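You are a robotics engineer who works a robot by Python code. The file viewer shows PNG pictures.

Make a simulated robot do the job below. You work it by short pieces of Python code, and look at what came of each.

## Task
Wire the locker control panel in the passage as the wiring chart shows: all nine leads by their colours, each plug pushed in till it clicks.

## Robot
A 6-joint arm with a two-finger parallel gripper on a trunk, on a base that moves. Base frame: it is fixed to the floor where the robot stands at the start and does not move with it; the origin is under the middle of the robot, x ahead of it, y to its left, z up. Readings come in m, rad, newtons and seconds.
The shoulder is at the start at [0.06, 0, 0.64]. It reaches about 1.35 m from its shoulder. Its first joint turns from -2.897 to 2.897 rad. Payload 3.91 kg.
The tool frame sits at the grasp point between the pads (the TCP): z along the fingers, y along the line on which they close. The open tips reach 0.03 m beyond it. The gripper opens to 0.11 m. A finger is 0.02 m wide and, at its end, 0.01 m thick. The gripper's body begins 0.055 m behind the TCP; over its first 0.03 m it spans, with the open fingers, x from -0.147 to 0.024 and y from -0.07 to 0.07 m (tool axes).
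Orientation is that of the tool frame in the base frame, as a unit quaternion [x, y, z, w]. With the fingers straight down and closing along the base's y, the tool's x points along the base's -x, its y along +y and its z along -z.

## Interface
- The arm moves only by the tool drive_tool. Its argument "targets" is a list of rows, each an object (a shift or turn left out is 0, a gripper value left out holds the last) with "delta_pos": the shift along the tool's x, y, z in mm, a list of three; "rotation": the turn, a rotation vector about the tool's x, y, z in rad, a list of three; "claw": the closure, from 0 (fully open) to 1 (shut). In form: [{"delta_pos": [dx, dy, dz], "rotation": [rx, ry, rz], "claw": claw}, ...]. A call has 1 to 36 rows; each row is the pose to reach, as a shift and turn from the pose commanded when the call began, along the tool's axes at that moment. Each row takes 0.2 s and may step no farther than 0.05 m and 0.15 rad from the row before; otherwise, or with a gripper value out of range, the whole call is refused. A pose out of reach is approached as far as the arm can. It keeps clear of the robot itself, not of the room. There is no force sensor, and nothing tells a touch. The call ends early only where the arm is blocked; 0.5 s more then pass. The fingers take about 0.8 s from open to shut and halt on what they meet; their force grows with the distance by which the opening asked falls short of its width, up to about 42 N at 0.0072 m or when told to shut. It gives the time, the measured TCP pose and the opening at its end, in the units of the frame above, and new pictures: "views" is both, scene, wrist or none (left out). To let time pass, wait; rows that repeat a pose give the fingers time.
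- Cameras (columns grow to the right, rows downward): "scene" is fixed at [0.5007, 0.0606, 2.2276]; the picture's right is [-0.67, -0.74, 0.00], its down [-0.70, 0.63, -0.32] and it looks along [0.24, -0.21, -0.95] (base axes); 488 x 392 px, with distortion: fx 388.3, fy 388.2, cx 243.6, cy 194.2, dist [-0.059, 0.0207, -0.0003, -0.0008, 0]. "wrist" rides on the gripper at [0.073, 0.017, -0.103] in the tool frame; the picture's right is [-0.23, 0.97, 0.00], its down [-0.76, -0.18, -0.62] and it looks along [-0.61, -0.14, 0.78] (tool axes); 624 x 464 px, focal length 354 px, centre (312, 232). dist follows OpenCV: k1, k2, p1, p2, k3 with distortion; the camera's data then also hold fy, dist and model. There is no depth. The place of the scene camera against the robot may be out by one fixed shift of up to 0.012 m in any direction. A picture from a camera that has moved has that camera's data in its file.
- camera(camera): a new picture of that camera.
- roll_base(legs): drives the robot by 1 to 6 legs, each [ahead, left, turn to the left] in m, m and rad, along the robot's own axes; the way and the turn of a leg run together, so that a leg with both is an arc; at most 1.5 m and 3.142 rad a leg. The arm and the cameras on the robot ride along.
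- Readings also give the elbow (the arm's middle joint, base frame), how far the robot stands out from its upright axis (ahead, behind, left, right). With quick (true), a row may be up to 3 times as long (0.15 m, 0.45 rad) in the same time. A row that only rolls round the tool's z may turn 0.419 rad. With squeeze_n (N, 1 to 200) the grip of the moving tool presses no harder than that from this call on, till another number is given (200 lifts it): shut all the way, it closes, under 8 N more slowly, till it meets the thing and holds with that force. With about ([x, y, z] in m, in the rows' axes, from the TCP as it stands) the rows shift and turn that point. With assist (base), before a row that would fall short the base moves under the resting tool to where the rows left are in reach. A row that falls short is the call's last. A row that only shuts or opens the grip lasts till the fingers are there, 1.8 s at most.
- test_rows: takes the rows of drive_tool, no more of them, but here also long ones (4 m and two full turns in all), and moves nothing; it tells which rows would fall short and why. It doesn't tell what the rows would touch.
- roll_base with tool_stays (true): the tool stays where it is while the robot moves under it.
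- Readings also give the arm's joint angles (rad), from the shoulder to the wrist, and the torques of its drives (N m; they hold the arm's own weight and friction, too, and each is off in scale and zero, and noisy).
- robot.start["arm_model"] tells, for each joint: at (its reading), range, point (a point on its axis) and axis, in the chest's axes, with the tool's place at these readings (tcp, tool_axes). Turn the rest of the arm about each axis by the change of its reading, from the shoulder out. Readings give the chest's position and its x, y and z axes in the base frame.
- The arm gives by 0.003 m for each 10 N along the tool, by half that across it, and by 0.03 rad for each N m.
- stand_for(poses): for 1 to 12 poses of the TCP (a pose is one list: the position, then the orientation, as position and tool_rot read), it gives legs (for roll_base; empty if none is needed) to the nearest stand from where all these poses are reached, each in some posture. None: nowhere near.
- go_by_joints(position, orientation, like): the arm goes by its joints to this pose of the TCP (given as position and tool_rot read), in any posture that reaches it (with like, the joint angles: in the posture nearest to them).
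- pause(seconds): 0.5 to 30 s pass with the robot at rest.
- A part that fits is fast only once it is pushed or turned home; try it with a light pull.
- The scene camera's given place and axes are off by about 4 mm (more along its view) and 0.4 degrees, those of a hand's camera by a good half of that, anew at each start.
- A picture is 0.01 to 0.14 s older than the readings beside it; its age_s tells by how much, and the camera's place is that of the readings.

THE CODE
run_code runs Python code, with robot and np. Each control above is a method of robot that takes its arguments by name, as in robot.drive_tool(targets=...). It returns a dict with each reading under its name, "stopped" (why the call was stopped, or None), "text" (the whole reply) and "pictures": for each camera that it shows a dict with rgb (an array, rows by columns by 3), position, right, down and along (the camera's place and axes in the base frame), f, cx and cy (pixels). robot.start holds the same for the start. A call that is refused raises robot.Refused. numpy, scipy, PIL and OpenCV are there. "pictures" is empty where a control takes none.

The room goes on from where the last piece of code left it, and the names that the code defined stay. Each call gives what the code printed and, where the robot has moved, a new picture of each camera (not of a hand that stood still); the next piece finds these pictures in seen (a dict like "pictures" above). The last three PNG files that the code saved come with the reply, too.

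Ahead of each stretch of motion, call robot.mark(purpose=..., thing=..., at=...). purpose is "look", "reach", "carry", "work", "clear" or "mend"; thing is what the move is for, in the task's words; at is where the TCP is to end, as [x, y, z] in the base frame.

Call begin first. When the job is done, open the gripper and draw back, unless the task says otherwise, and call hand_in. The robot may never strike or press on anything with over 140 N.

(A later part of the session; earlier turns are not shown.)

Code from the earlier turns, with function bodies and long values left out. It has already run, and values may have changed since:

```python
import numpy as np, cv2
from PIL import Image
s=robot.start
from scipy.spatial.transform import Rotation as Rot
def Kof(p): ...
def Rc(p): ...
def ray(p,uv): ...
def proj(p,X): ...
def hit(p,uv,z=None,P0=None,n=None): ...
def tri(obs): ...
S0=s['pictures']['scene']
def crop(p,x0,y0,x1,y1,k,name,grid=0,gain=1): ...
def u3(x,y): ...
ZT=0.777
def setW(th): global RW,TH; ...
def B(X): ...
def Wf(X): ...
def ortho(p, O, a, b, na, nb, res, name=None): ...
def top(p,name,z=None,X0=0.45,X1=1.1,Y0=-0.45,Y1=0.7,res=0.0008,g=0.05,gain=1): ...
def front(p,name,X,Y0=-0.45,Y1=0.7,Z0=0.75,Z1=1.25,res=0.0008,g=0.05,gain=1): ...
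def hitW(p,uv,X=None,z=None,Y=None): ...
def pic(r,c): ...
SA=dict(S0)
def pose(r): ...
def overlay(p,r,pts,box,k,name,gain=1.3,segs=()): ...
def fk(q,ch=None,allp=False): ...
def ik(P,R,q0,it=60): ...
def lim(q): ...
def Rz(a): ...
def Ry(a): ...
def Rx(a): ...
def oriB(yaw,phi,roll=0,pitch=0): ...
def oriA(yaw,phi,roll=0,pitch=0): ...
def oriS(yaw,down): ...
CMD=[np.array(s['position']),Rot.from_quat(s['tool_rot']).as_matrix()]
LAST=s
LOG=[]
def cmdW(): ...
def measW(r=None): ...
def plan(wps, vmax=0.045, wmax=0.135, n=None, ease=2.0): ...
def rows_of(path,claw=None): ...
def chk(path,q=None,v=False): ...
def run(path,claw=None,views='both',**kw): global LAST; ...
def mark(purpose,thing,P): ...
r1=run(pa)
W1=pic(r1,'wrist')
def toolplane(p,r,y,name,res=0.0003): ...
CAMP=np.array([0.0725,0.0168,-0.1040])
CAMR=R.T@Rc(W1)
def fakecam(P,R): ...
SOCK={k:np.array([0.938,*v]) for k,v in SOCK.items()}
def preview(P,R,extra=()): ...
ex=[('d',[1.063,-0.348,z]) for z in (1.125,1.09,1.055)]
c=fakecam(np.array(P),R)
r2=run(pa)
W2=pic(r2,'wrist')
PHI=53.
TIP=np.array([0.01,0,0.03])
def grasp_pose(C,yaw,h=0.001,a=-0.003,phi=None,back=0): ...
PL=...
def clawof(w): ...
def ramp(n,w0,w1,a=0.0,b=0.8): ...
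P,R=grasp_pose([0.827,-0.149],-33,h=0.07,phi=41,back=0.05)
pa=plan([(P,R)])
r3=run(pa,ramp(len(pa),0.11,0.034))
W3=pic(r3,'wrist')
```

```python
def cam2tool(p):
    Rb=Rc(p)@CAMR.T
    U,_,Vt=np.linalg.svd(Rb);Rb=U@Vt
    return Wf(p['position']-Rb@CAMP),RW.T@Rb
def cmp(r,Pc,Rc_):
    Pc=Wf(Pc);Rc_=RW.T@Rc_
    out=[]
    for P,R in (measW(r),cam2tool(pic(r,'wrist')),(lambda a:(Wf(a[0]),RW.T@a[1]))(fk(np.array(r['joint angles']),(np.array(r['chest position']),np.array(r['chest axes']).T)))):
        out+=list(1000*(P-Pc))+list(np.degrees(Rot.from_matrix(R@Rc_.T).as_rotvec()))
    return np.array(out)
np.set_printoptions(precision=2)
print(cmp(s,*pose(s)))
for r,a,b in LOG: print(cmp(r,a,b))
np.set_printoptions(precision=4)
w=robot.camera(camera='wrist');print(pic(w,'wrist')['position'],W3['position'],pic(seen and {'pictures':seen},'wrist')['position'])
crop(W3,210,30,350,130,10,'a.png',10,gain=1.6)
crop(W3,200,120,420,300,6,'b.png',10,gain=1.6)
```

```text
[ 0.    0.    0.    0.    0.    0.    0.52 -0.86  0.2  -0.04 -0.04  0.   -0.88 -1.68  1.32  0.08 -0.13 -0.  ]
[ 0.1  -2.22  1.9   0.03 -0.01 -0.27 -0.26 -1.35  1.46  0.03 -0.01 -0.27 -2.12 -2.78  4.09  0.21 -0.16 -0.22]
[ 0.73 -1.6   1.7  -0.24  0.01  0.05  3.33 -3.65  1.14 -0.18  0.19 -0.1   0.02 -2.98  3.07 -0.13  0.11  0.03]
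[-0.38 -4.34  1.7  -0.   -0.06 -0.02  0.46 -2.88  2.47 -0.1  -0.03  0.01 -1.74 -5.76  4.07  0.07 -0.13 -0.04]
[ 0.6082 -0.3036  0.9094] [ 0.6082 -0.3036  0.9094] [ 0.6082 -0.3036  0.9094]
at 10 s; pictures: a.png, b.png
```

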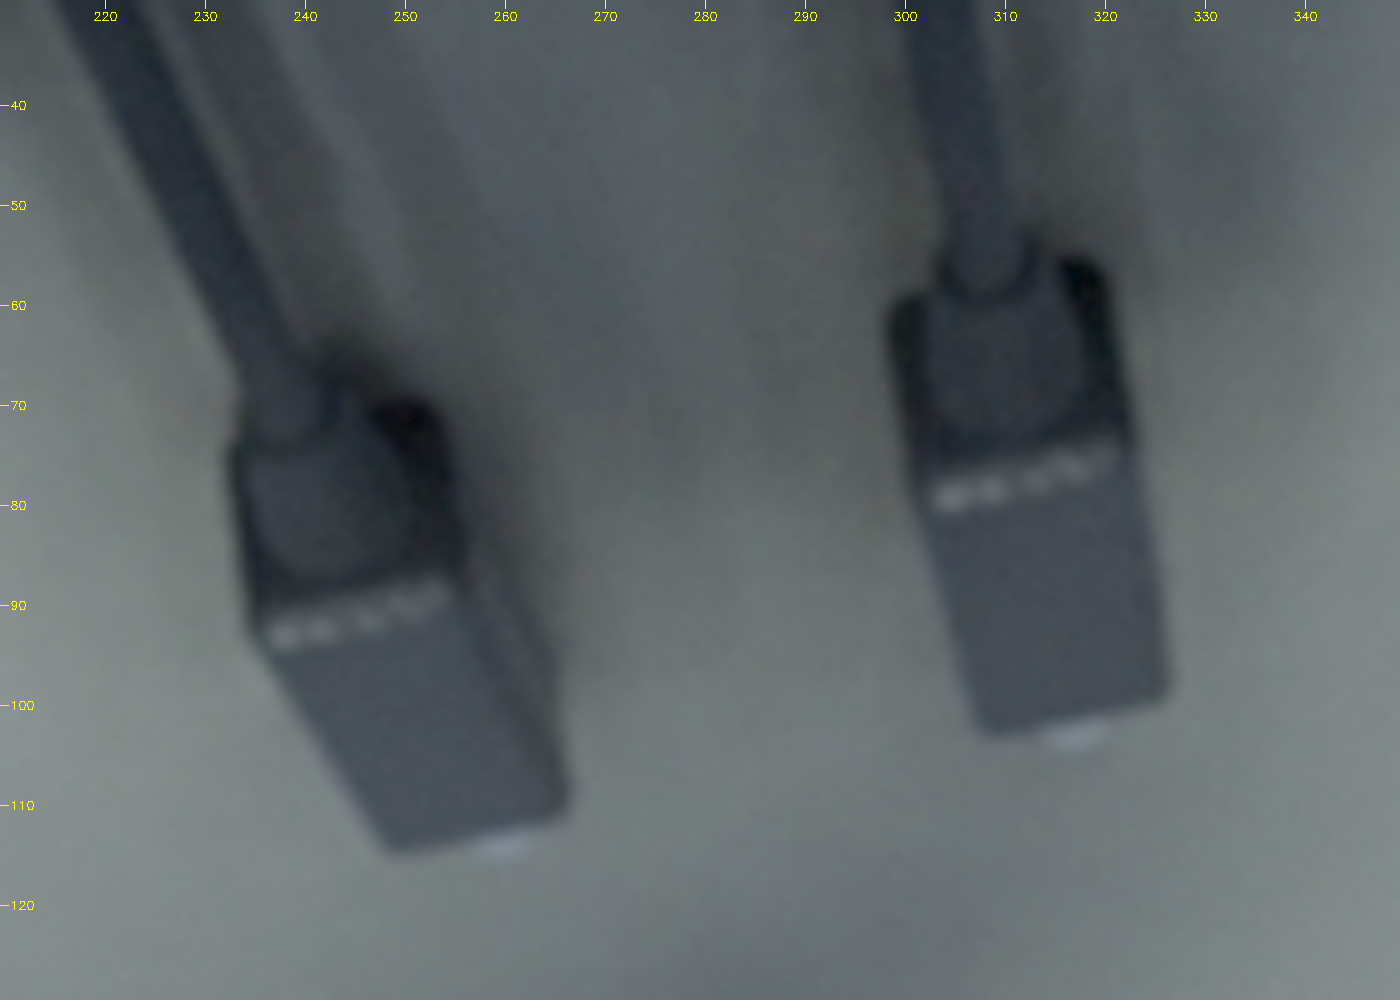

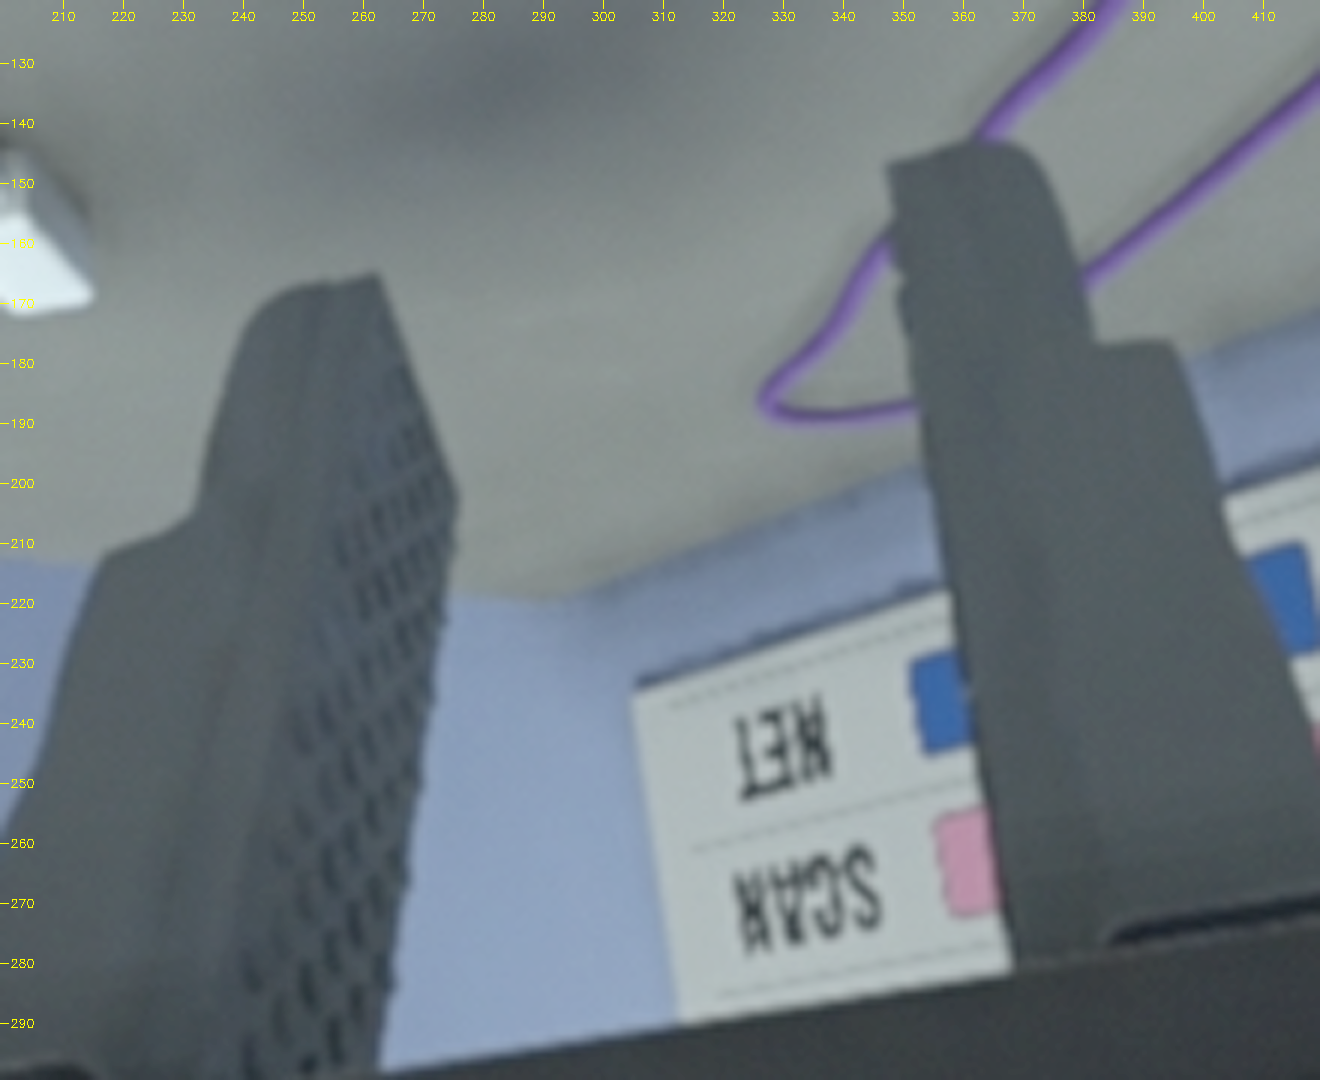

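```python
def pt(X,cp=None,cr=None):
    cp=CAMP if cp is None else cp;cr=CAMR if cr is None else cr
    c=(np.array(X,float)-cp)@cr
    return 353.9*c[...,:2]/c[...,2:]+[312,232]
print(pt([[0.01,-0.017,0.03],[-0.01,-0.017,0.03],[0.01,0.017,0.03]]))
print(pt([[0.01,-0.055,0.03],[-0.01,-0.055,0.03],[0.01,0.055,0.03],[-0.01,0.055,0.03]]))
crop(W2,130,160,230,260,12,'a.png',10,gain=1.4)
crop(W1,420,105,520,205,12,'b.png',10,gain=1.4)
```

```text
[[266.9527 160.2094]
 [280.4316 199.4389]
 [347.5628 142.839 ]]
[[182.8522 178.3319]
 [202.0799 214.9522]
 [444.3275 121.9876]
 [444.3178 166.9902]]
at 10 s; pictures: a.png, b.png
```

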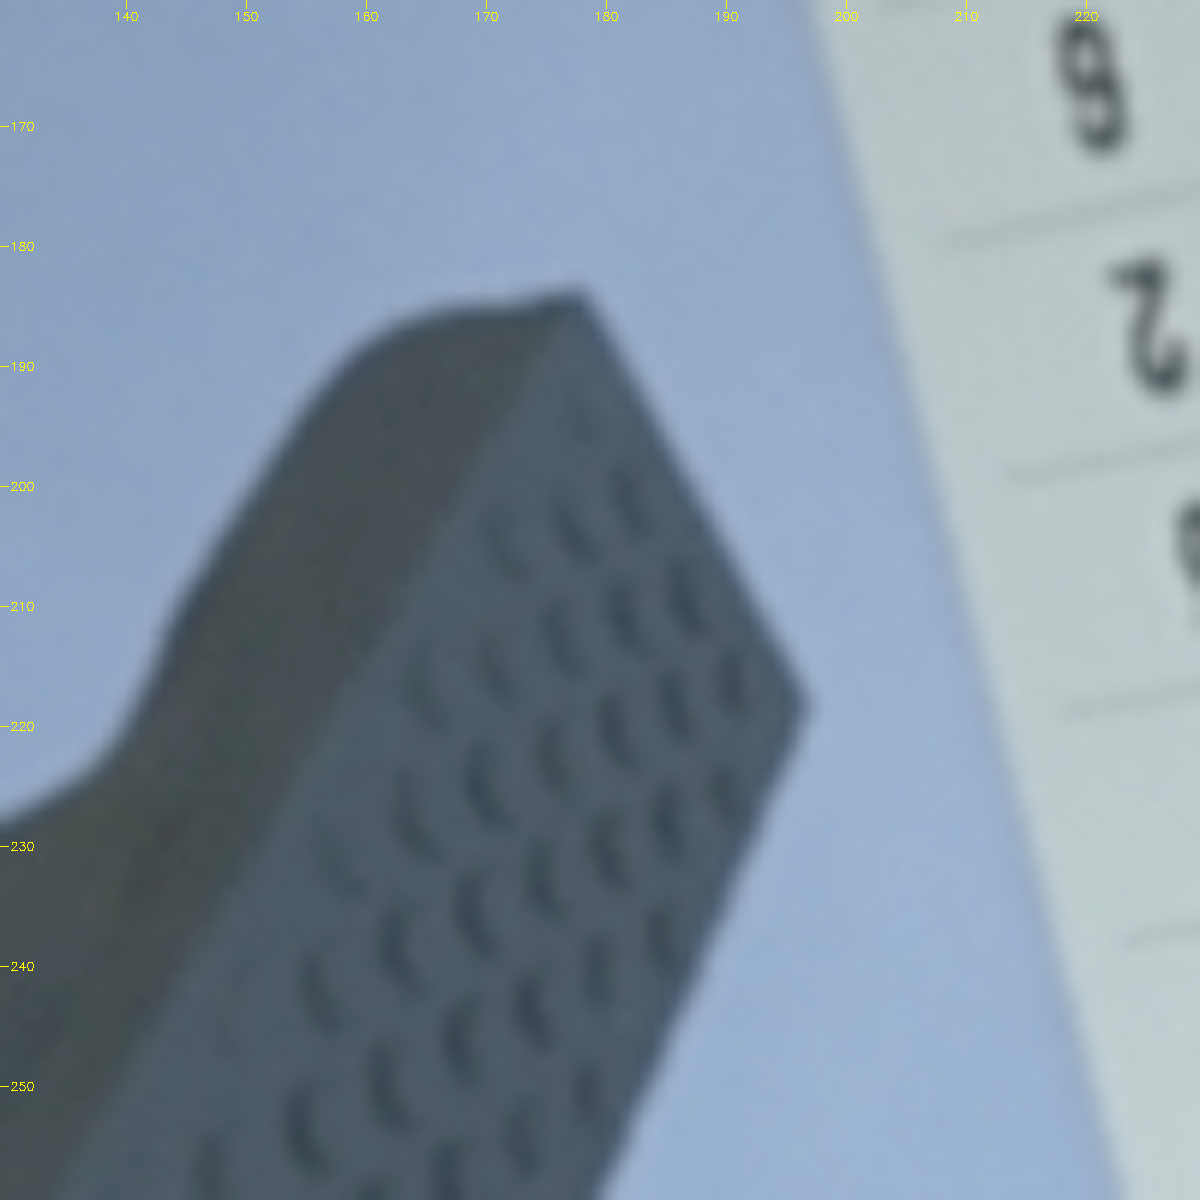

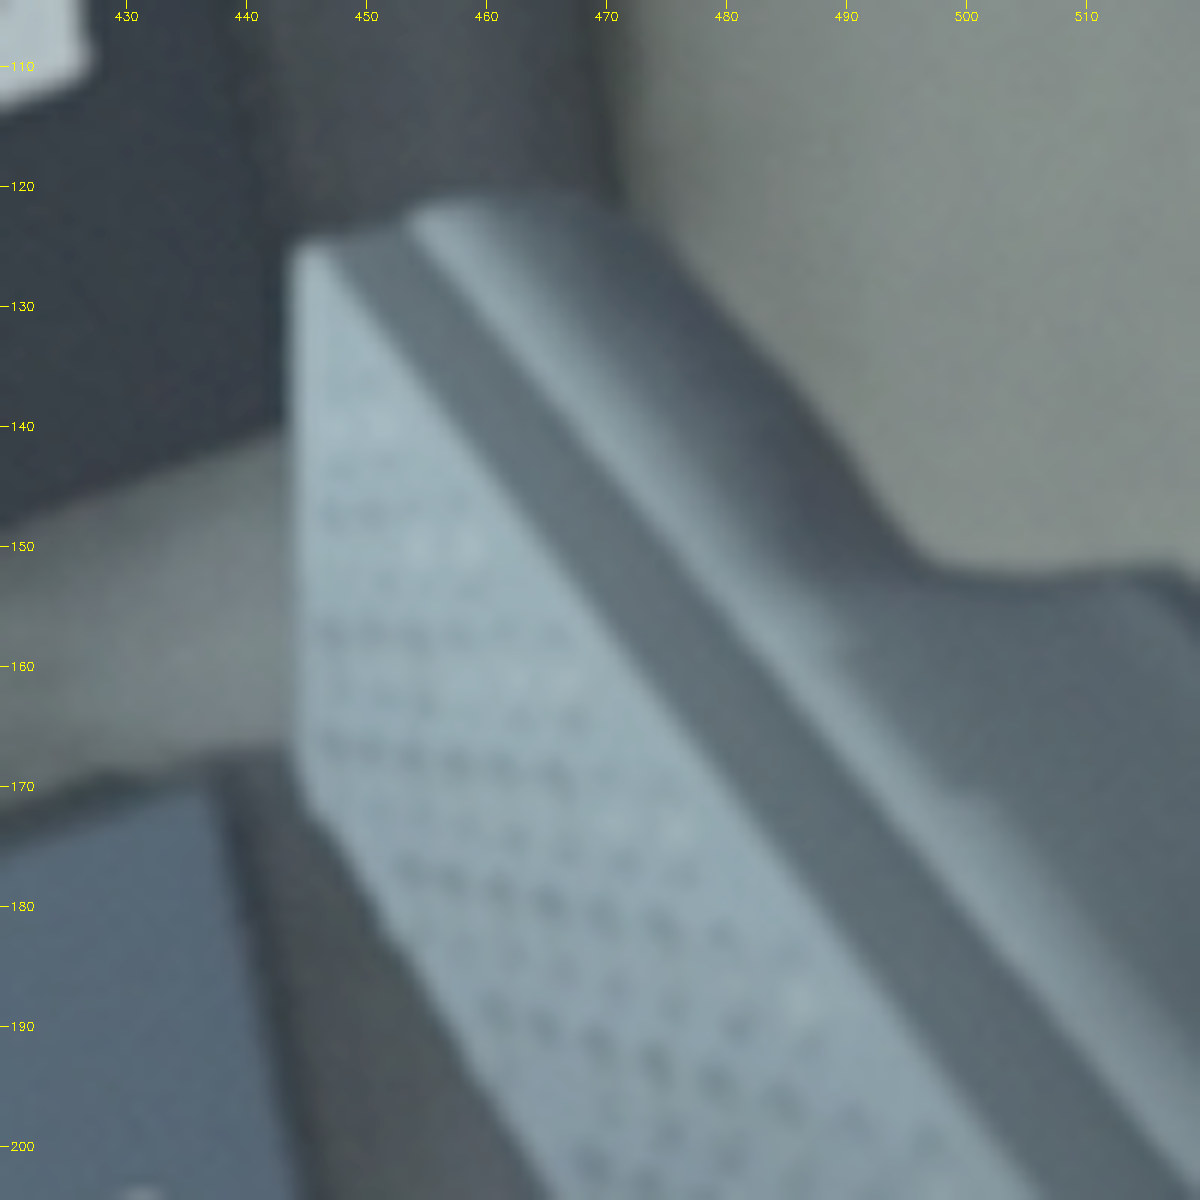

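```python
from scipy.optimize import least_squares
CAMP0,CAMR0=CAMP.copy(),CAMR.copy()
def cam2tool(p):
    Rb=Rc(p)@CAMR0.T
    U,_,Vt=np.linalg.svd(Rb);Rb=U@Vt
    return Wf(p['position']-Rb@CAMP0),RW.T@Rb
FOBS=[((1,-1,0.11),(178.2,183.4)),((-1,-1,0.11),(197.2,218.3)),((1,1,0.11),(443.8,124.5)),((-1,1,0.11),(444.3,171)),((1,-1,0.034),(262.7,165)),((-1,-1,0.034),(276,201.5)),((1,1,0.034),(347.3,146.6))]
def mount(x): return CAMP0+x[:3]*1e-3,Rot.from_rotvec(np.radians(x[3:6])).as_matrix()@CAMR0
def fres(x):
    cp,cr=mount(x)
    return np.concatenate([(pt([a*0.01,b*(w/2+x[6]*1e-3),0.03],cp,cr)-uv)/0.7 for (a,b,w),uv in FOBS]+[x[:3]/2,x[3:6]/0.25,[x[6]/2]])
o=least_squares(fres,np.zeros(7));print(o.x,o.fun[:14]*0.7)
MX=o.x.copy();CAMP,CAMR=mount(MX)
# offset of my commanded pose against the readings
OFF=np.array([0.6,-2.1,1.4])*1e-3
CMD[0]=CMD[0]+B(OFF)
LOG=[(r,a+B(OFF),b) for r,a,b in LOG]
def rmean(Rs): return Rot.from_matrix(np.array(Rs)).mean().as_matrix()
def view(r=None,wc=1.0):
    r=LAST if r is None else r
    e=[l for l in LOG if l[0] is r]
    Pm,Rm=measW(r);Pk,Rk=cam2tool(pic(r,'wrist'))
    Pc=Wf(e[0][1]) if e else (Pm+Pk)/2
    P=(Pm+Pk+wc*Pc)/(2+wc);R=rmean([Rm,Rk])
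    return mkview(pic(r,'wrist')['rgb'],P,R,r)
def mkview(rgb,P,R,r=None):
    v=fakecam(P,R);v.update(rgb=rgb,P=P,R=R,r=r);return v
V1,V2,V3=view(r1),view(r2),view(r3)
def boxpts(C,yaw,L,W,H,z):
    d=Rz(yaw)
    return {k:np.array([C[0],C[1],z])+d@np.array([a*L/2,b*W/2,c*H]) for k,(a,b,c) in dict(rb0=(-1,-1,0),rb1=(-1,1,0),rt0=(-1,-1,1),rt1=(-1,1,1),ft0=(1,-1,1),ft1=(1,1,1)).items()}
ob=[[(298,59.5),(319.7,54.8),(301,78),(322.6,74),(307.5,104),(326.8,99.3)],[(232,73.5),(253,68.7),(234.5,92),(256,87.5),(248.3,115.3),(267,111)]]
def f(x):
    return np.concatenate([(proj(V3,B(list(boxpts(x[3*i:3*i+2],x[3*i+2],*x[6:9],ZT).values())))-ob[i]).ravel() for i in range(2)])
o=least_squares(f,[0.827,-0.149,-33,0.8,-0.18,-33,0.026,0.013,0.013],x_scale=[1e-3,1e-3,1]*2+[1e-3]*3);print(o.x,o.fun)
k1=o.x[:3].copy()
```

```text
[ 0.8845  1.1285  1.0386 -0.072  -0.004  -0.0104  0.9242] [ 0.0363 -1.0203  0.6023  0.4114  0.2573  0.837  -0.2402 -0.8777 -0.4888 -0.6405  0.0433  1.7737 -0.1143 -0.4753]
[  0.8281  -0.1463 -35.7724   0.8057  -0.1764 -35.9321   0.0259   0.0121   0.0117] [-0.0605  0.1023 -0.1298  0.0479 -0.0186  0.3968  0.2813 -0.3021 -0.0841 -0.4912 -0.0057  0.1888  0.1862 -0.1958  0.1384  0.0363 -0.0654 -0.0235 -0.3607
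 -0.0385 -0.0041 -0.073   0.1281  0.3478]
at 10 s; pictures: none, as the robot has not moved
```

```python
P,R=grasp_pose(k1[:2],k1[2],h=0.008,back=0.002)
Pm,Rm=grasp_pose(k1[:2],k1[2],h=0.03,back=0.012,phi=50)
pa=plan([(Pm,Rm),(P,R)],vmax=0.025,wmax=0.08);chk(pa)
mark('reach','black lead, first plug',grasp_pose(k1[:2],k1[2])[0])
r4=run(pa,clawof(0.034))
V4=view();print(cmp(*LOG[-1]))
print(proj(V4,B(list(boxpts(k1[:2],k1[2],0.026,0.012,0.012,ZT).values()))))
crop(V4,250,100,370,210,10,'a.png',10,gain=1.8)
```

```text
rows 5 min margin 0.555 max dq 0.28 end [ 0.5103  0.1804  0.      2.0102 -1.3529  0.4226  1.668 ]
t 11.4 P [ 0.8093 -0.1332  0.8111] err mm [-0.1421 -0.3726  0.0592] rot err deg [ 0.2807 -0.1438  0.1628] w 0.0337
[-0.1421 -0.3726  0.0592  0.2807 -0.1438  0.1628 -0.3298  0.4633 -0.8317  0.438  -0.2252  0.1662 -1.0475 -1.3431  0.617   0.3428 -0.2064  0.2317]
[[281.7717 135.7415]
 [311.7166 128.8164]
 [287.5975 166.0352]
 [317.581  159.4834]
 [298.8769 174.2829]
 [324.2159 168.8548]]
at 11 s; pictures: scene, wrist, a.png
```

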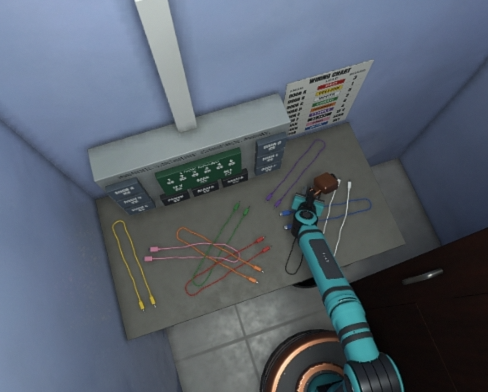

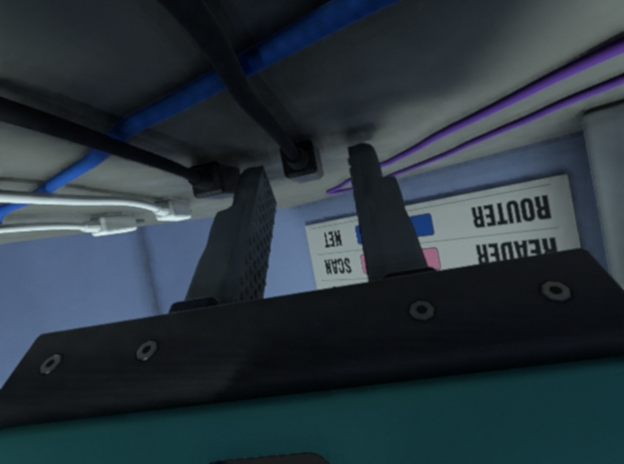

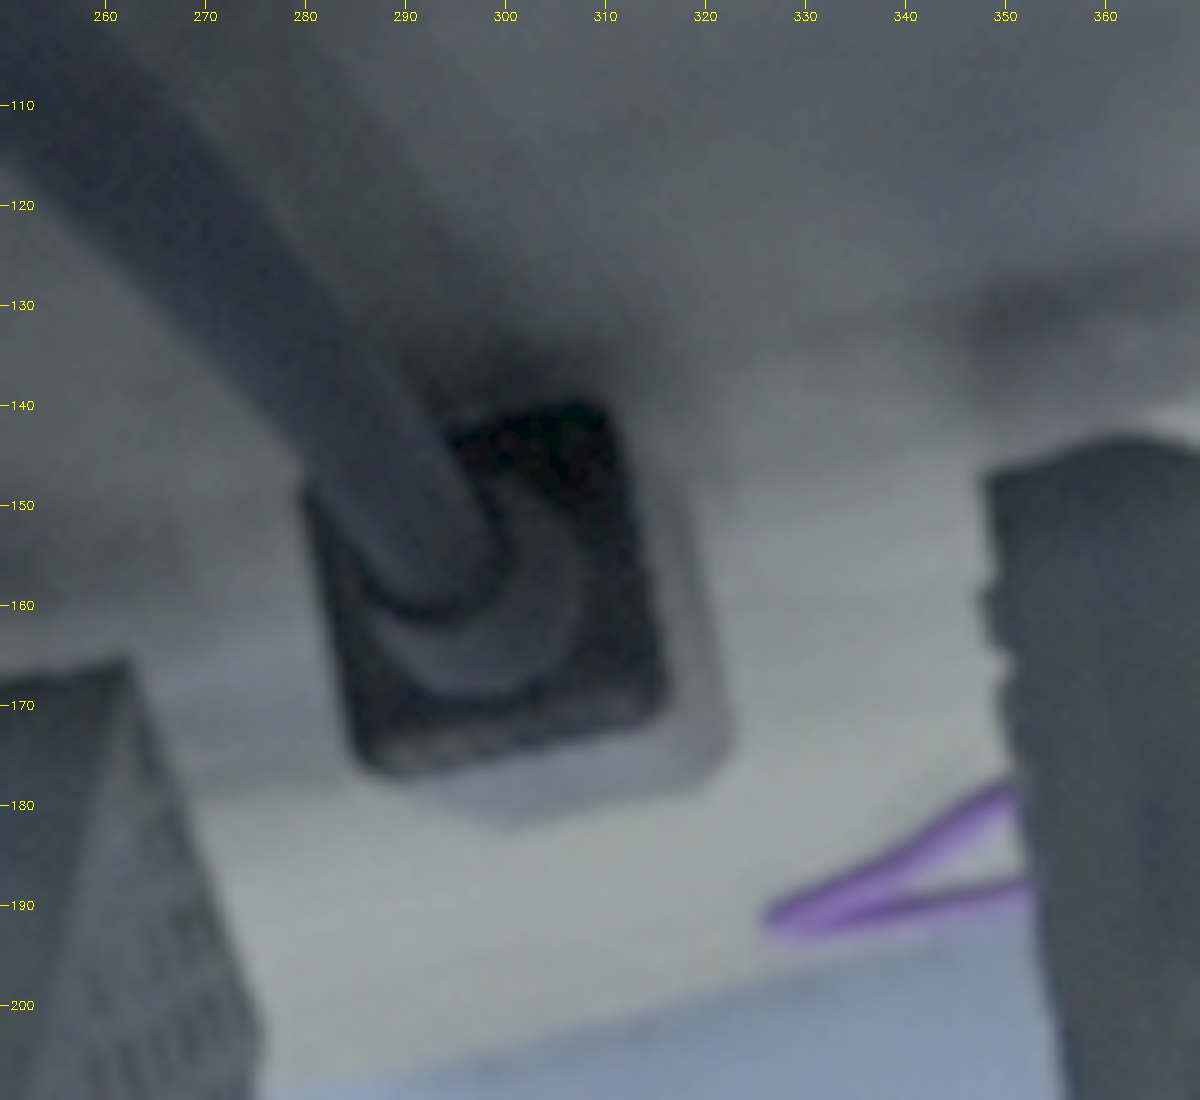

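```python
ob4=[(278.8,146.2),(310.3,138.7),(285.2,179),(317,171.5),(298,183.3),(324,177.5)]
def f(x):
    return np.concatenate([(proj(V3,B(list(boxpts(x[3*i:3*i+2],x[3*i+2],*x[6:9],x[9]).values())))-ob[i]).ravel() for i in range(2)]+[(proj(V4,B(list(boxpts(x[0:2],x[2],*x[6:9],x[9]).values())))-ob4).ravel()])
o=least_squares(f,[0.827,-0.149,-33,0.8,-0.18,-33,0.026,0.013,0.013,ZT],x_scale=[1e-3,1e-3,1]*2+[1e-3]*4);print(o.x,o.fun)
print(Wf(tri([(V2,(196.5,21)),(V3,(327,186.5)),(V4,(326.5,192))])[0]))
X,e=tri([(V2,(177,74)),(V3,(305,234.5)),(V4,(305,225))]);print(Wf(X),e)
print(V4['P']+V4['R']@TIP)
```

```text
[  0.8206  -0.1409 -34.9809   0.7995  -0.1695 -35.6968   0.0242   0.0117   0.0116   0.7829] [-0.9996 -0.2288 -0.7912 -0.5605 -0.8301  0.9202 -0.2335 -0.038  -0.3454 -0.5437  0.0459 -0.0839 -0.0021 -0.5254  0.2209 -0.4168 -0.1544  0.4869 -0.1633
  0.3559 -0.1471 -0.0321  0.2829  0.282   1.0153  0.2965  0.4876  0.6501  0.6066 -1.3718 -0.1723 -0.581   0.0046  0.5386  0.2899  0.7565]
[ 0.9888 -0.2728  0.7823]
[ 1.0647 -0.3862  0.8091] [array([-0.8399, -0.6021]), array([0.3199, 0.5134]), array([ 0.446 , -0.0532])]
[ 0.824  -0.1431  0.7847]
at 11 s; pictures: none, as the robot has not moved
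```

```python
x=o.x
d=Rz(x[2])
for a in (-0.5,0,0.17,0.5):
    print(a,proj(V4,B(np.array([x[0],x[1],x[9]])+d@[a*x[6],x[7]/2,0])))
print(pt([[0.01,0.006,0.03],[0.01,-0.018,0.03],[0.01,0.018,0.03]]))
T=V4['P']+V4['R']@TIP
print('tip rel plug',d.T@(T-np.array([x[0],x[1],x[9]])))
for Wd in (0.0115,0.012,0.0125):
    def f2(y): return (proj(V4,B(list(boxpts(y[0:2],y[2],y[4],Wd,y[5],y[3]).values())))-ob4).ravel()
    oo=least_squares(f2,[0.82,-0.14,-35,0.782,0.025,0.012],x_scale=[1e-3,1e-3,1,1e-3,1e-3,1e-3]);print(Wd,oo.x,Rz(oo.x[2]).T@(T-oo.x[[0,1,3]]),np.abs(oo.fun).max())
    def f3(y): return np.concatenate([(proj(V3,B(list(boxpts(y[3*i:3*i+2],y[3*i+2],y[6],Wd,y[7],y[8]).values())))-ob[i]).ravel() for i in range(2)])
    oo=least_squares(f3,[0.827,-0.149,-33,0.8,-0.18,-33,0.026,0.013,ZT],x_scale=[1e-3,1e-3,1]*2+[1e-3]*3);print('   V3',oo.x)
print(LAST['joint torques'],r3['joint torques'])
```

```text
-0.5 [310.7876 139.3501]
0 [315.357  146.0322]
0.17 [316.7378 148.0514]
0.5 [319.2073 151.6627]
[[318.2633 152.3312]
 [262.0376 164.3967]
 [347.3717 146.0848]]
tip rel plug [0.004  0.0001 0.0018]
0.0115 [  0.8159  -0.1367 -33.123    0.7837   0.0198   0.0117] [ 0.0103 -0.0009  0.001 ] 0.6207075972658345
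   V3 [  0.8205  -0.1406 -35.7724   0.7992  -0.1691 -35.9321   0.0246   0.0111   0.7837]
0.012 [  0.8202  -0.1407 -33.123    0.7824   0.0207   0.0122] [0.0045 0.0001 0.0024] 0.6207073718944685
   V3 [  0.8266  -0.1452 -35.7724   0.8044  -0.175  -35.9321   0.0256   0.0116   0.7783]
0.0125 [  0.8245  -0.1447 -33.123    0.781    0.0216   0.0128] [-0.0013  0.0011  0.0037] 0.6207073954616362
   V3 [  0.8328  -0.1498 -35.7724   0.8096  -0.1808 -35.9321   0.0267   0.012    0.7729]
[1.93, -33.05, 0.56, -17.44, -0.4, -0.1, 0.06] [1.32, -28.59, -0.03, -19.74, -0.29, -0.9, 0.09]
at 11 s; pictures: none, as the robot has not moved
```

```python
ZT=0.7825
Pc,Rcm=cmdW();d=Rz(-35.3)[:,0]
P=Pc-0.0075*d+[0,0,-0.0012]
pa=plan([(P,Rcm)],n=2)
pa=pa+[pa[-1]]
r5=run(pa,[clawof(0.03),clawof(0.024),1.0])
V5=view();print(cmp(*LOG[-1]),LAST['joint torques'])
crop(V5,250,110,370,220,10,'a.png',10,gain=1.8)
```

```text
t 12.7 P [ 0.8033 -0.1284  0.8091] err mm [-0.0382  0.0888 -0.7408] rot err deg [ 0.2917 -0.0419  0.1375] w 0.0119
[-0.0382  0.0888 -0.7408  0.2917 -0.0419  0.1375  0.314   1.5862 -0.5225  0.3255 -0.0021  0.1565 -1.412  -0.818   2.8937  0.3999 -0.1811  0.1548] [0.2, -32.46, -0.26, -17.81, -0.34, -0.03, 0.01]
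at 13 s; pictures: scene, wrist, a.png
```

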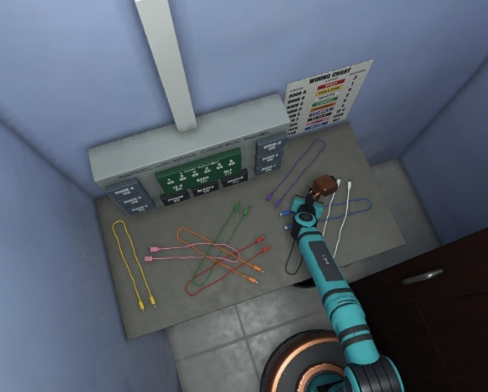

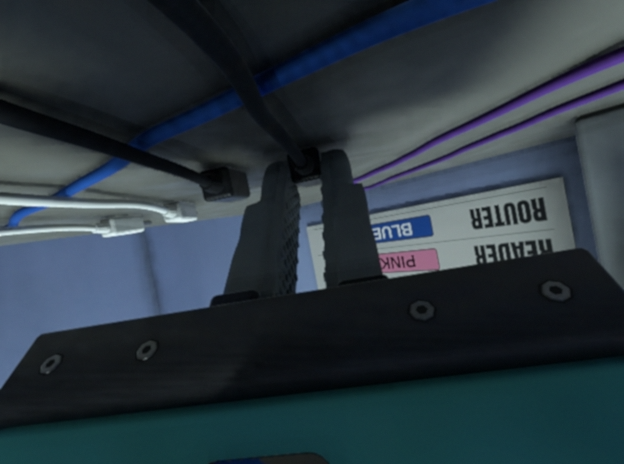

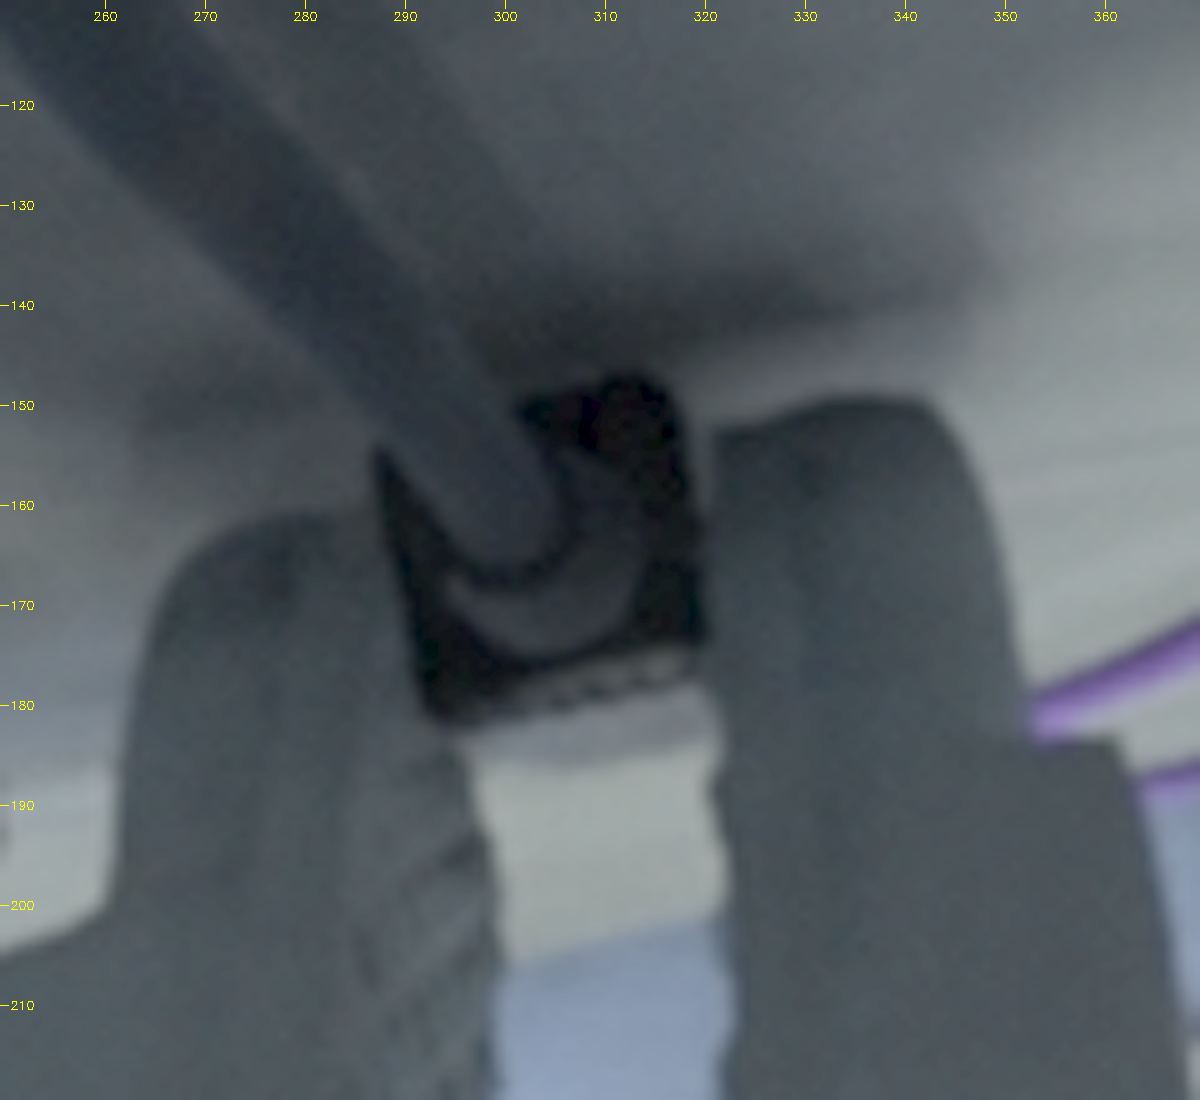

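```python
RA=oriA(0,PHI)
HOLD={'G':TIP+RA.T@np.array([0.0165,0,0.005]),'RP':RA.T.copy()}   # plug front-face centre and plug axes in the tool frame
def hold_pose(F,yaw=0,pitch=0,roll=0):
    Rp=Rz(yaw)@Ry(pitch)@Rx(roll);R=Rp@HOLD['RP'].T
    return np.array(F,float)-R@HOLD['G'],R
def plugF():
    P,R=cmdW();return P+R@HOLD['G']
F0=plugF();print(F0)
wp=[hold_pose(F0+[-0.003,0.005,0.05],-34),hold_pose([0.825,-0.04,0.94],-25),hold_pose([0.83,0.22,0.955],0)]
pa=plan(wp,vmax=0.04);chk(pa)
mark('carry','black lead, first plug to POWER',hold_pose(SOCK['POWER'])[0])
r6=run(pa)
V6=view();print(cmp(*LOG[-1]),LAST['joint torques'])
crop(V6,250,110,370,220,10,'a.png',10,gain=1.8)
front(V6,'b.png',0.938,Y0=-0.05,Y1=0.5,Z0=0.78,Z1=1.06,res=0.0004)
```

```text
[ 0.8313 -0.1487  0.7888]
rows 14 min margin 0.538 max dq 0.16 end [ 0.0843  0.0486  0.      1.8458 -0.6602  0.4313  0.8154]
t 16.1 P [0.7949 0.2202 0.9775] err mm [-0.6128  0.1566  1.4592] rot err deg [-0.0208 -0.0298  0.0657] w 0.0119
[-0.6128  0.1566  1.4592 -0.0208 -0.0298  0.0657  1.1549  2.6811  0.4303 -0.0611 -0.0638  0.1747 -2.1047 -1.4335  3.3738  0.0589 -0.0973  0.0698] [0.93, -27.26, 0.2, -20.59, -0.26, -1.18, 0.04]
at 16 s; pictures: scene, wrist, a.png, b.png
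```

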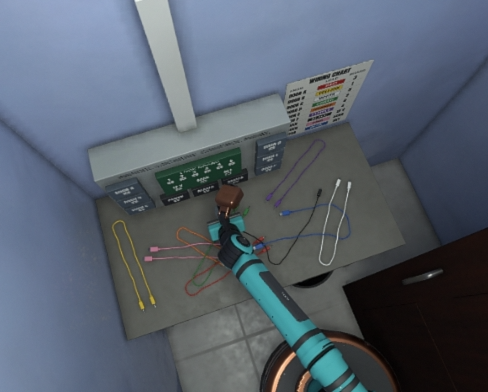

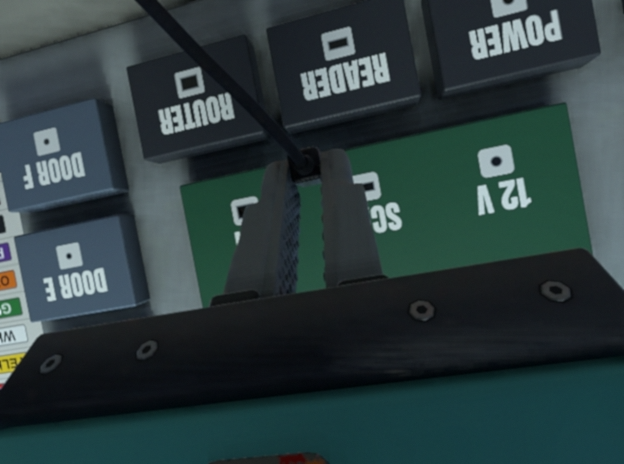

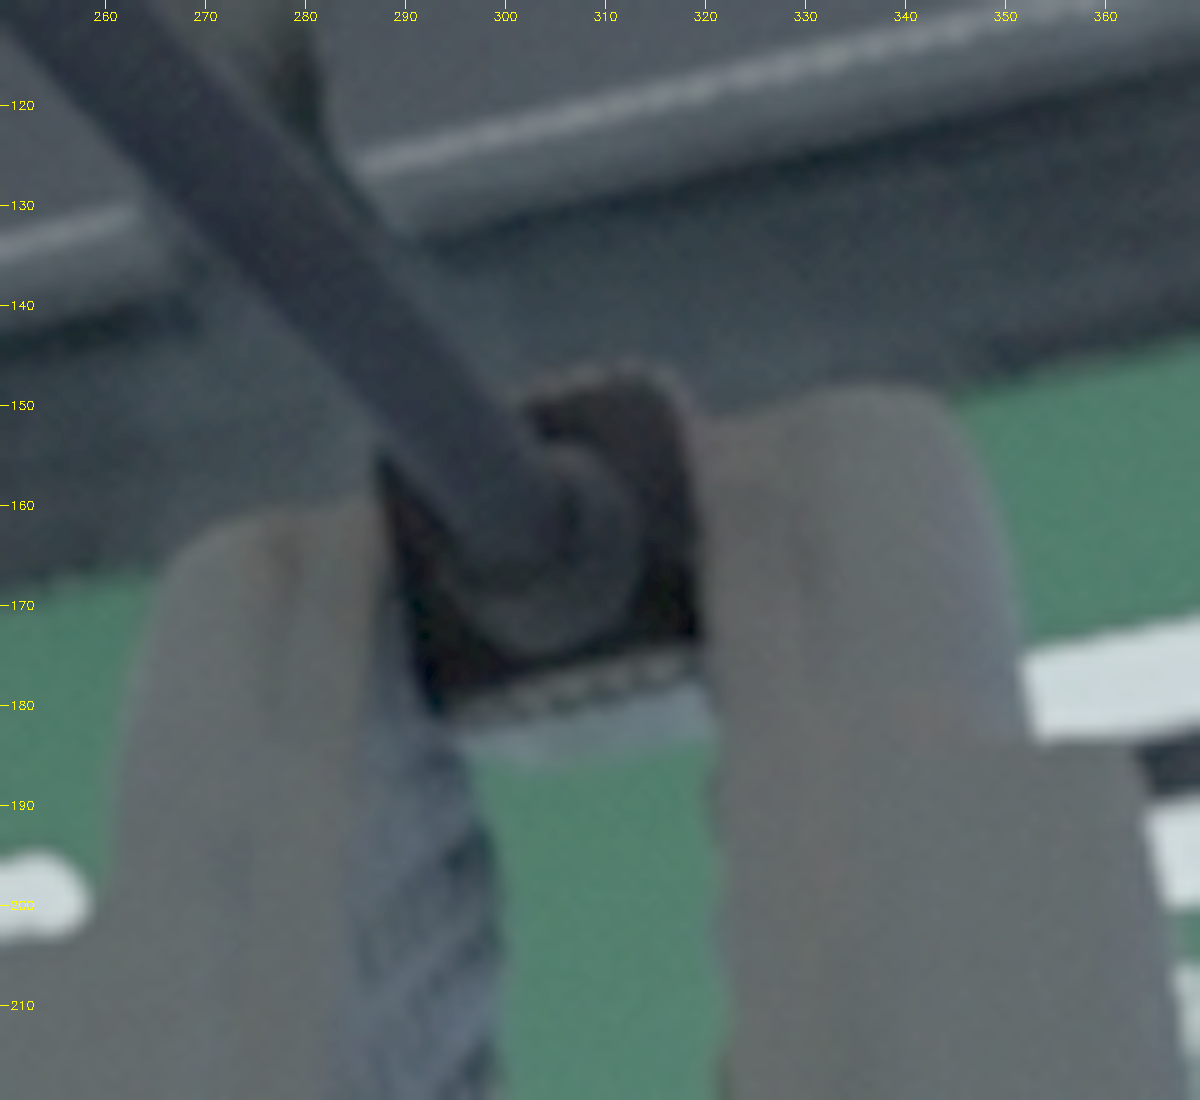

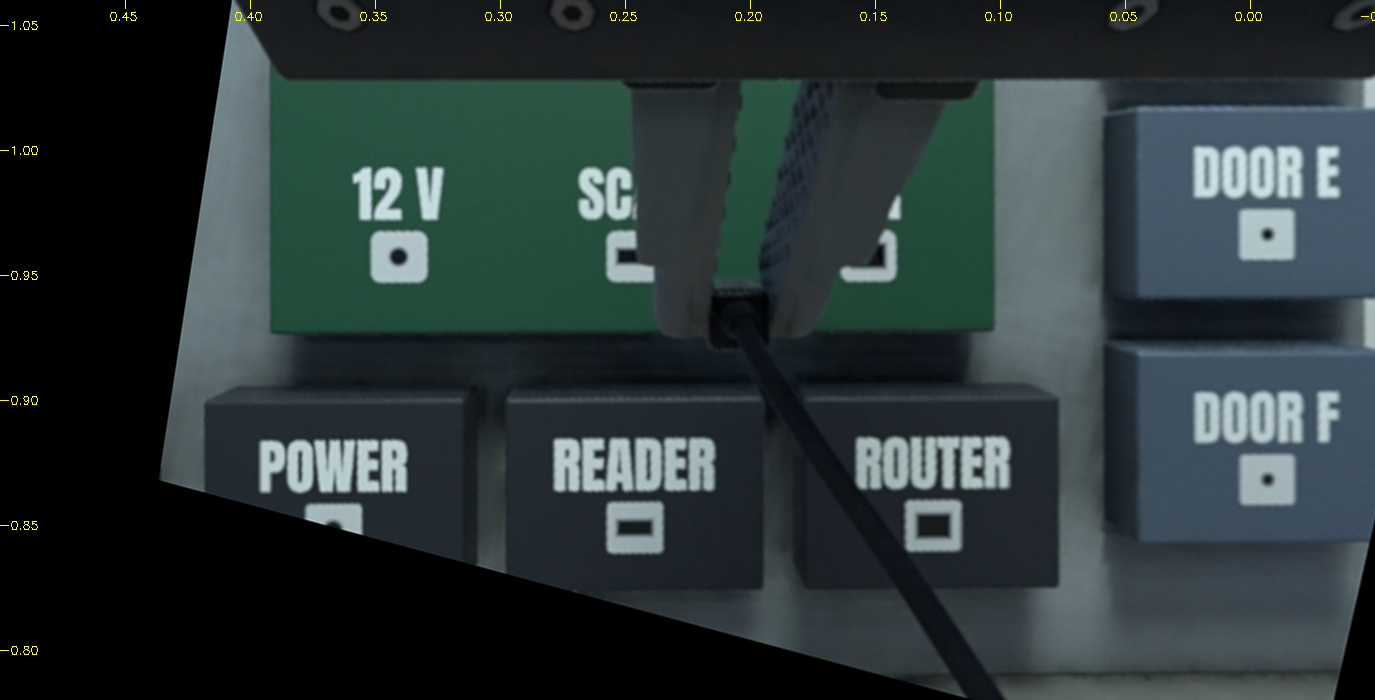

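```python
def scene(n=4):
    ims=[pic(robot.camera(camera='scene'),'scene')['rgb'].astype(float) for i in range(n)]
    v=dict(S0);v['rgb']=np.mean(ims,0).astype(np.uint8);return v
SC=scene()
top(SC,'a.png',X0=0.48,X1=1.0,Y0=-0.42,Y1=0.3,res=0.0005,gain=1.4)
```

```text
at 16 s; pictures: a.png
```

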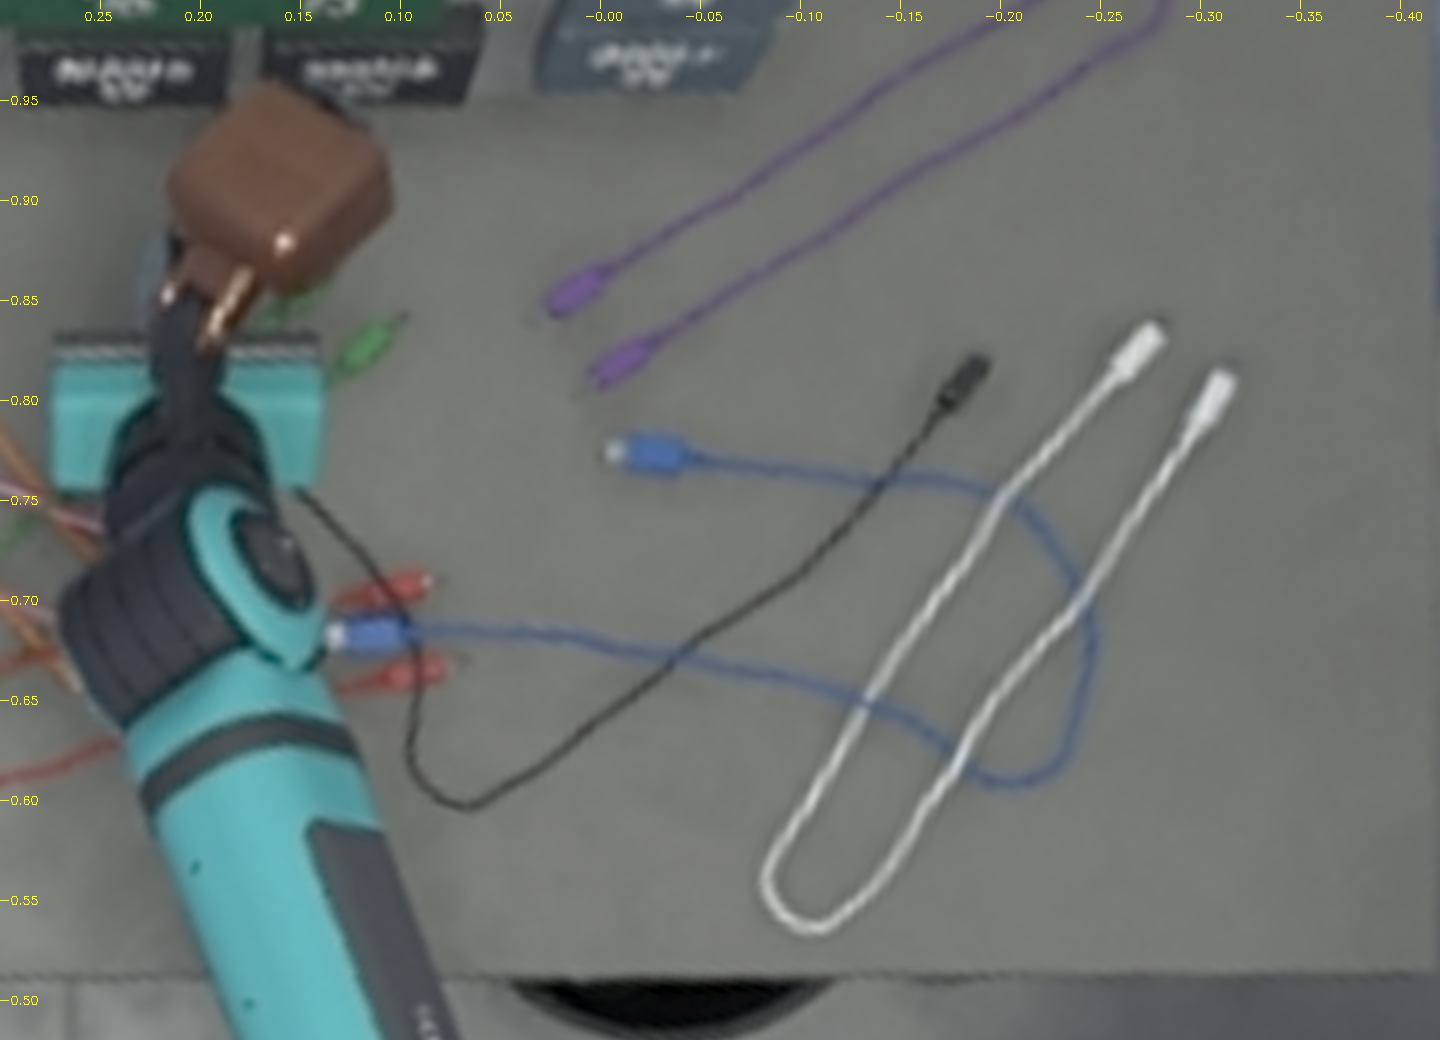

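```python
from scipy import ndimage as ndi
def det(v,k,X0=None,half=0.024,res=0.00015):
    c=SOCK[k] if X0 is None else X0
    u=proj(v,B(c))
    if not(-5<u[0]<629 and -5<u[1]<330): return None
    n=int(2*half/res)+1
    im=ortho(v,[c[0],c[1]+half,c[2]+half],[0,-1,0],[0,0,-1],n,n,res)
    g=im.astype(float).mean(2)
    hi=np.percentile(g[n//4:3*n//4,n//4:3*n//4],85);lo=np.percentile(g,25)
    if hi-lo<40: return None
    lab,m=ndi.label(g>(hi+lo)/2);best=None
    for i,sl in enumerate(ndi.find_objects(lab)):
        h=(sl[0].stop-sl[0].start)*res;w=(sl[1].stop-sl[1].start)*res
        f=ndi.binary_fill_holes(lab==i+1);A=f.sum()*res*res
        if 0.0205<w<0.0245 and 0.0185<h<0.0225 and A>0.93*w*h:
            hole=f&(lab!=i+1)
            if hole.sum()*res*res<5e-6: continue
            cy,cx=ndi.center_of_mass(f);hy,hx=ndi.center_of_mass(hole)
            Q=np.array([c[0],c[1]+half-cx*res,c[2]+half-cy*res])
            best=dict(uv=proj(v,B(Q)),Q=Q,w=w,h=h,hole=np.array([-(hx-cx),-(hy-cy)])*res,ha=hole.sum()*res*res)
    return best
VIEWS=[V1,V2,V6]
def detall(v,pr=True):
    v['obs']={}
    for k in SOCK:
        d=det(v,k)
        if d:
            v['obs'][k]=d['uv']
            if pr: print(k,d['Q'],'size %.1f %.1f'%(d['w']*1e3,d['h']*1e3),'hole off',np.round(d['hole']*1e3,2),'dia %.1f'%(2e3*np.sqrt(d['ha']/np.pi)))
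for v in VIEWS: detall(v);print()
```

```text
A [0.938  0.4927 1.0624] size 22.6 20.8 hole off [0.23 0.08] dia 4.9
B [0.938  0.4925 0.9644] size 22.8 20.8 hole off [ 0.24 -0.03] dia 4.8
C [0.938  0.4923 0.8662] size 22.6 21.1 hole off [ 0.2  -0.09] dia 5.0
1 [0.938  0.3484 1.0361] size 22.8 21.0 hole off [0.1  0.07] dia 4.4
2 [0.938  0.3052 1.0362] size 22.6 21.0 hole off [-0.01  0.08] dia 4.5
3 [0.938  0.2621 1.0364] size 22.5 20.8 hole off [0.02 0.04] dia 4.6
4 [0.938  0.219  1.0365] size 22.6 20.8 hole off [-0.02  0.05] dia 4.7
12V [0.938  0.3327 0.9568] size 22.9 21.1 hole off [0.08 0.02] dia 6.5
SCAN [0.938  0.2402 0.9572] size 22.5 20.8 hole off [-0.08 -0.04] dia 10.1
POWER [0.938  0.3581 0.8493] size 22.8 21.3 hole off [ 0.1  -0.01] dia 6.3

D [ 0.938  -0.0007  1.0634] size 22.5 20.7 hole off [0.07 0.1 ] dia 5.0
E [ 0.938  -0.0009  0.9659] size 22.3 20.5 hole off [0.03 0.05] dia 5.0
6 [0.938  0.1433 1.0366] size 22.5 21.0 hole off [0.17 0.08] dia 4.8
NET [0.938  0.1586 0.9573] size 22.3 20.7 hole off [ 0.28 -0.  ] dia 13.0

E [ 0.938  -0.0065  0.9664] size 22.2 20.4 hole off [-0.31  0.01] dia 5.1
F [ 0.938  -0.0068  0.8684] size 22.2 20.4 hole off [-0.19 -0.06] dia 5.1
12V [0.938  0.3405 0.9574] size 22.9 21.0 hole off [0.23 0.03] dia 7.0
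READER [0.938  0.2462 0.8492] size 22.9 21.0 hole off [-0.02 -0.1 ] dia 10.3
ROUTER [0.938  0.1268 0.85  ] size 22.9 21.0 hole off [-0.03 -0.1 ] dia 12.8
at 16 s; pictures: none, as the robot has not moved
```

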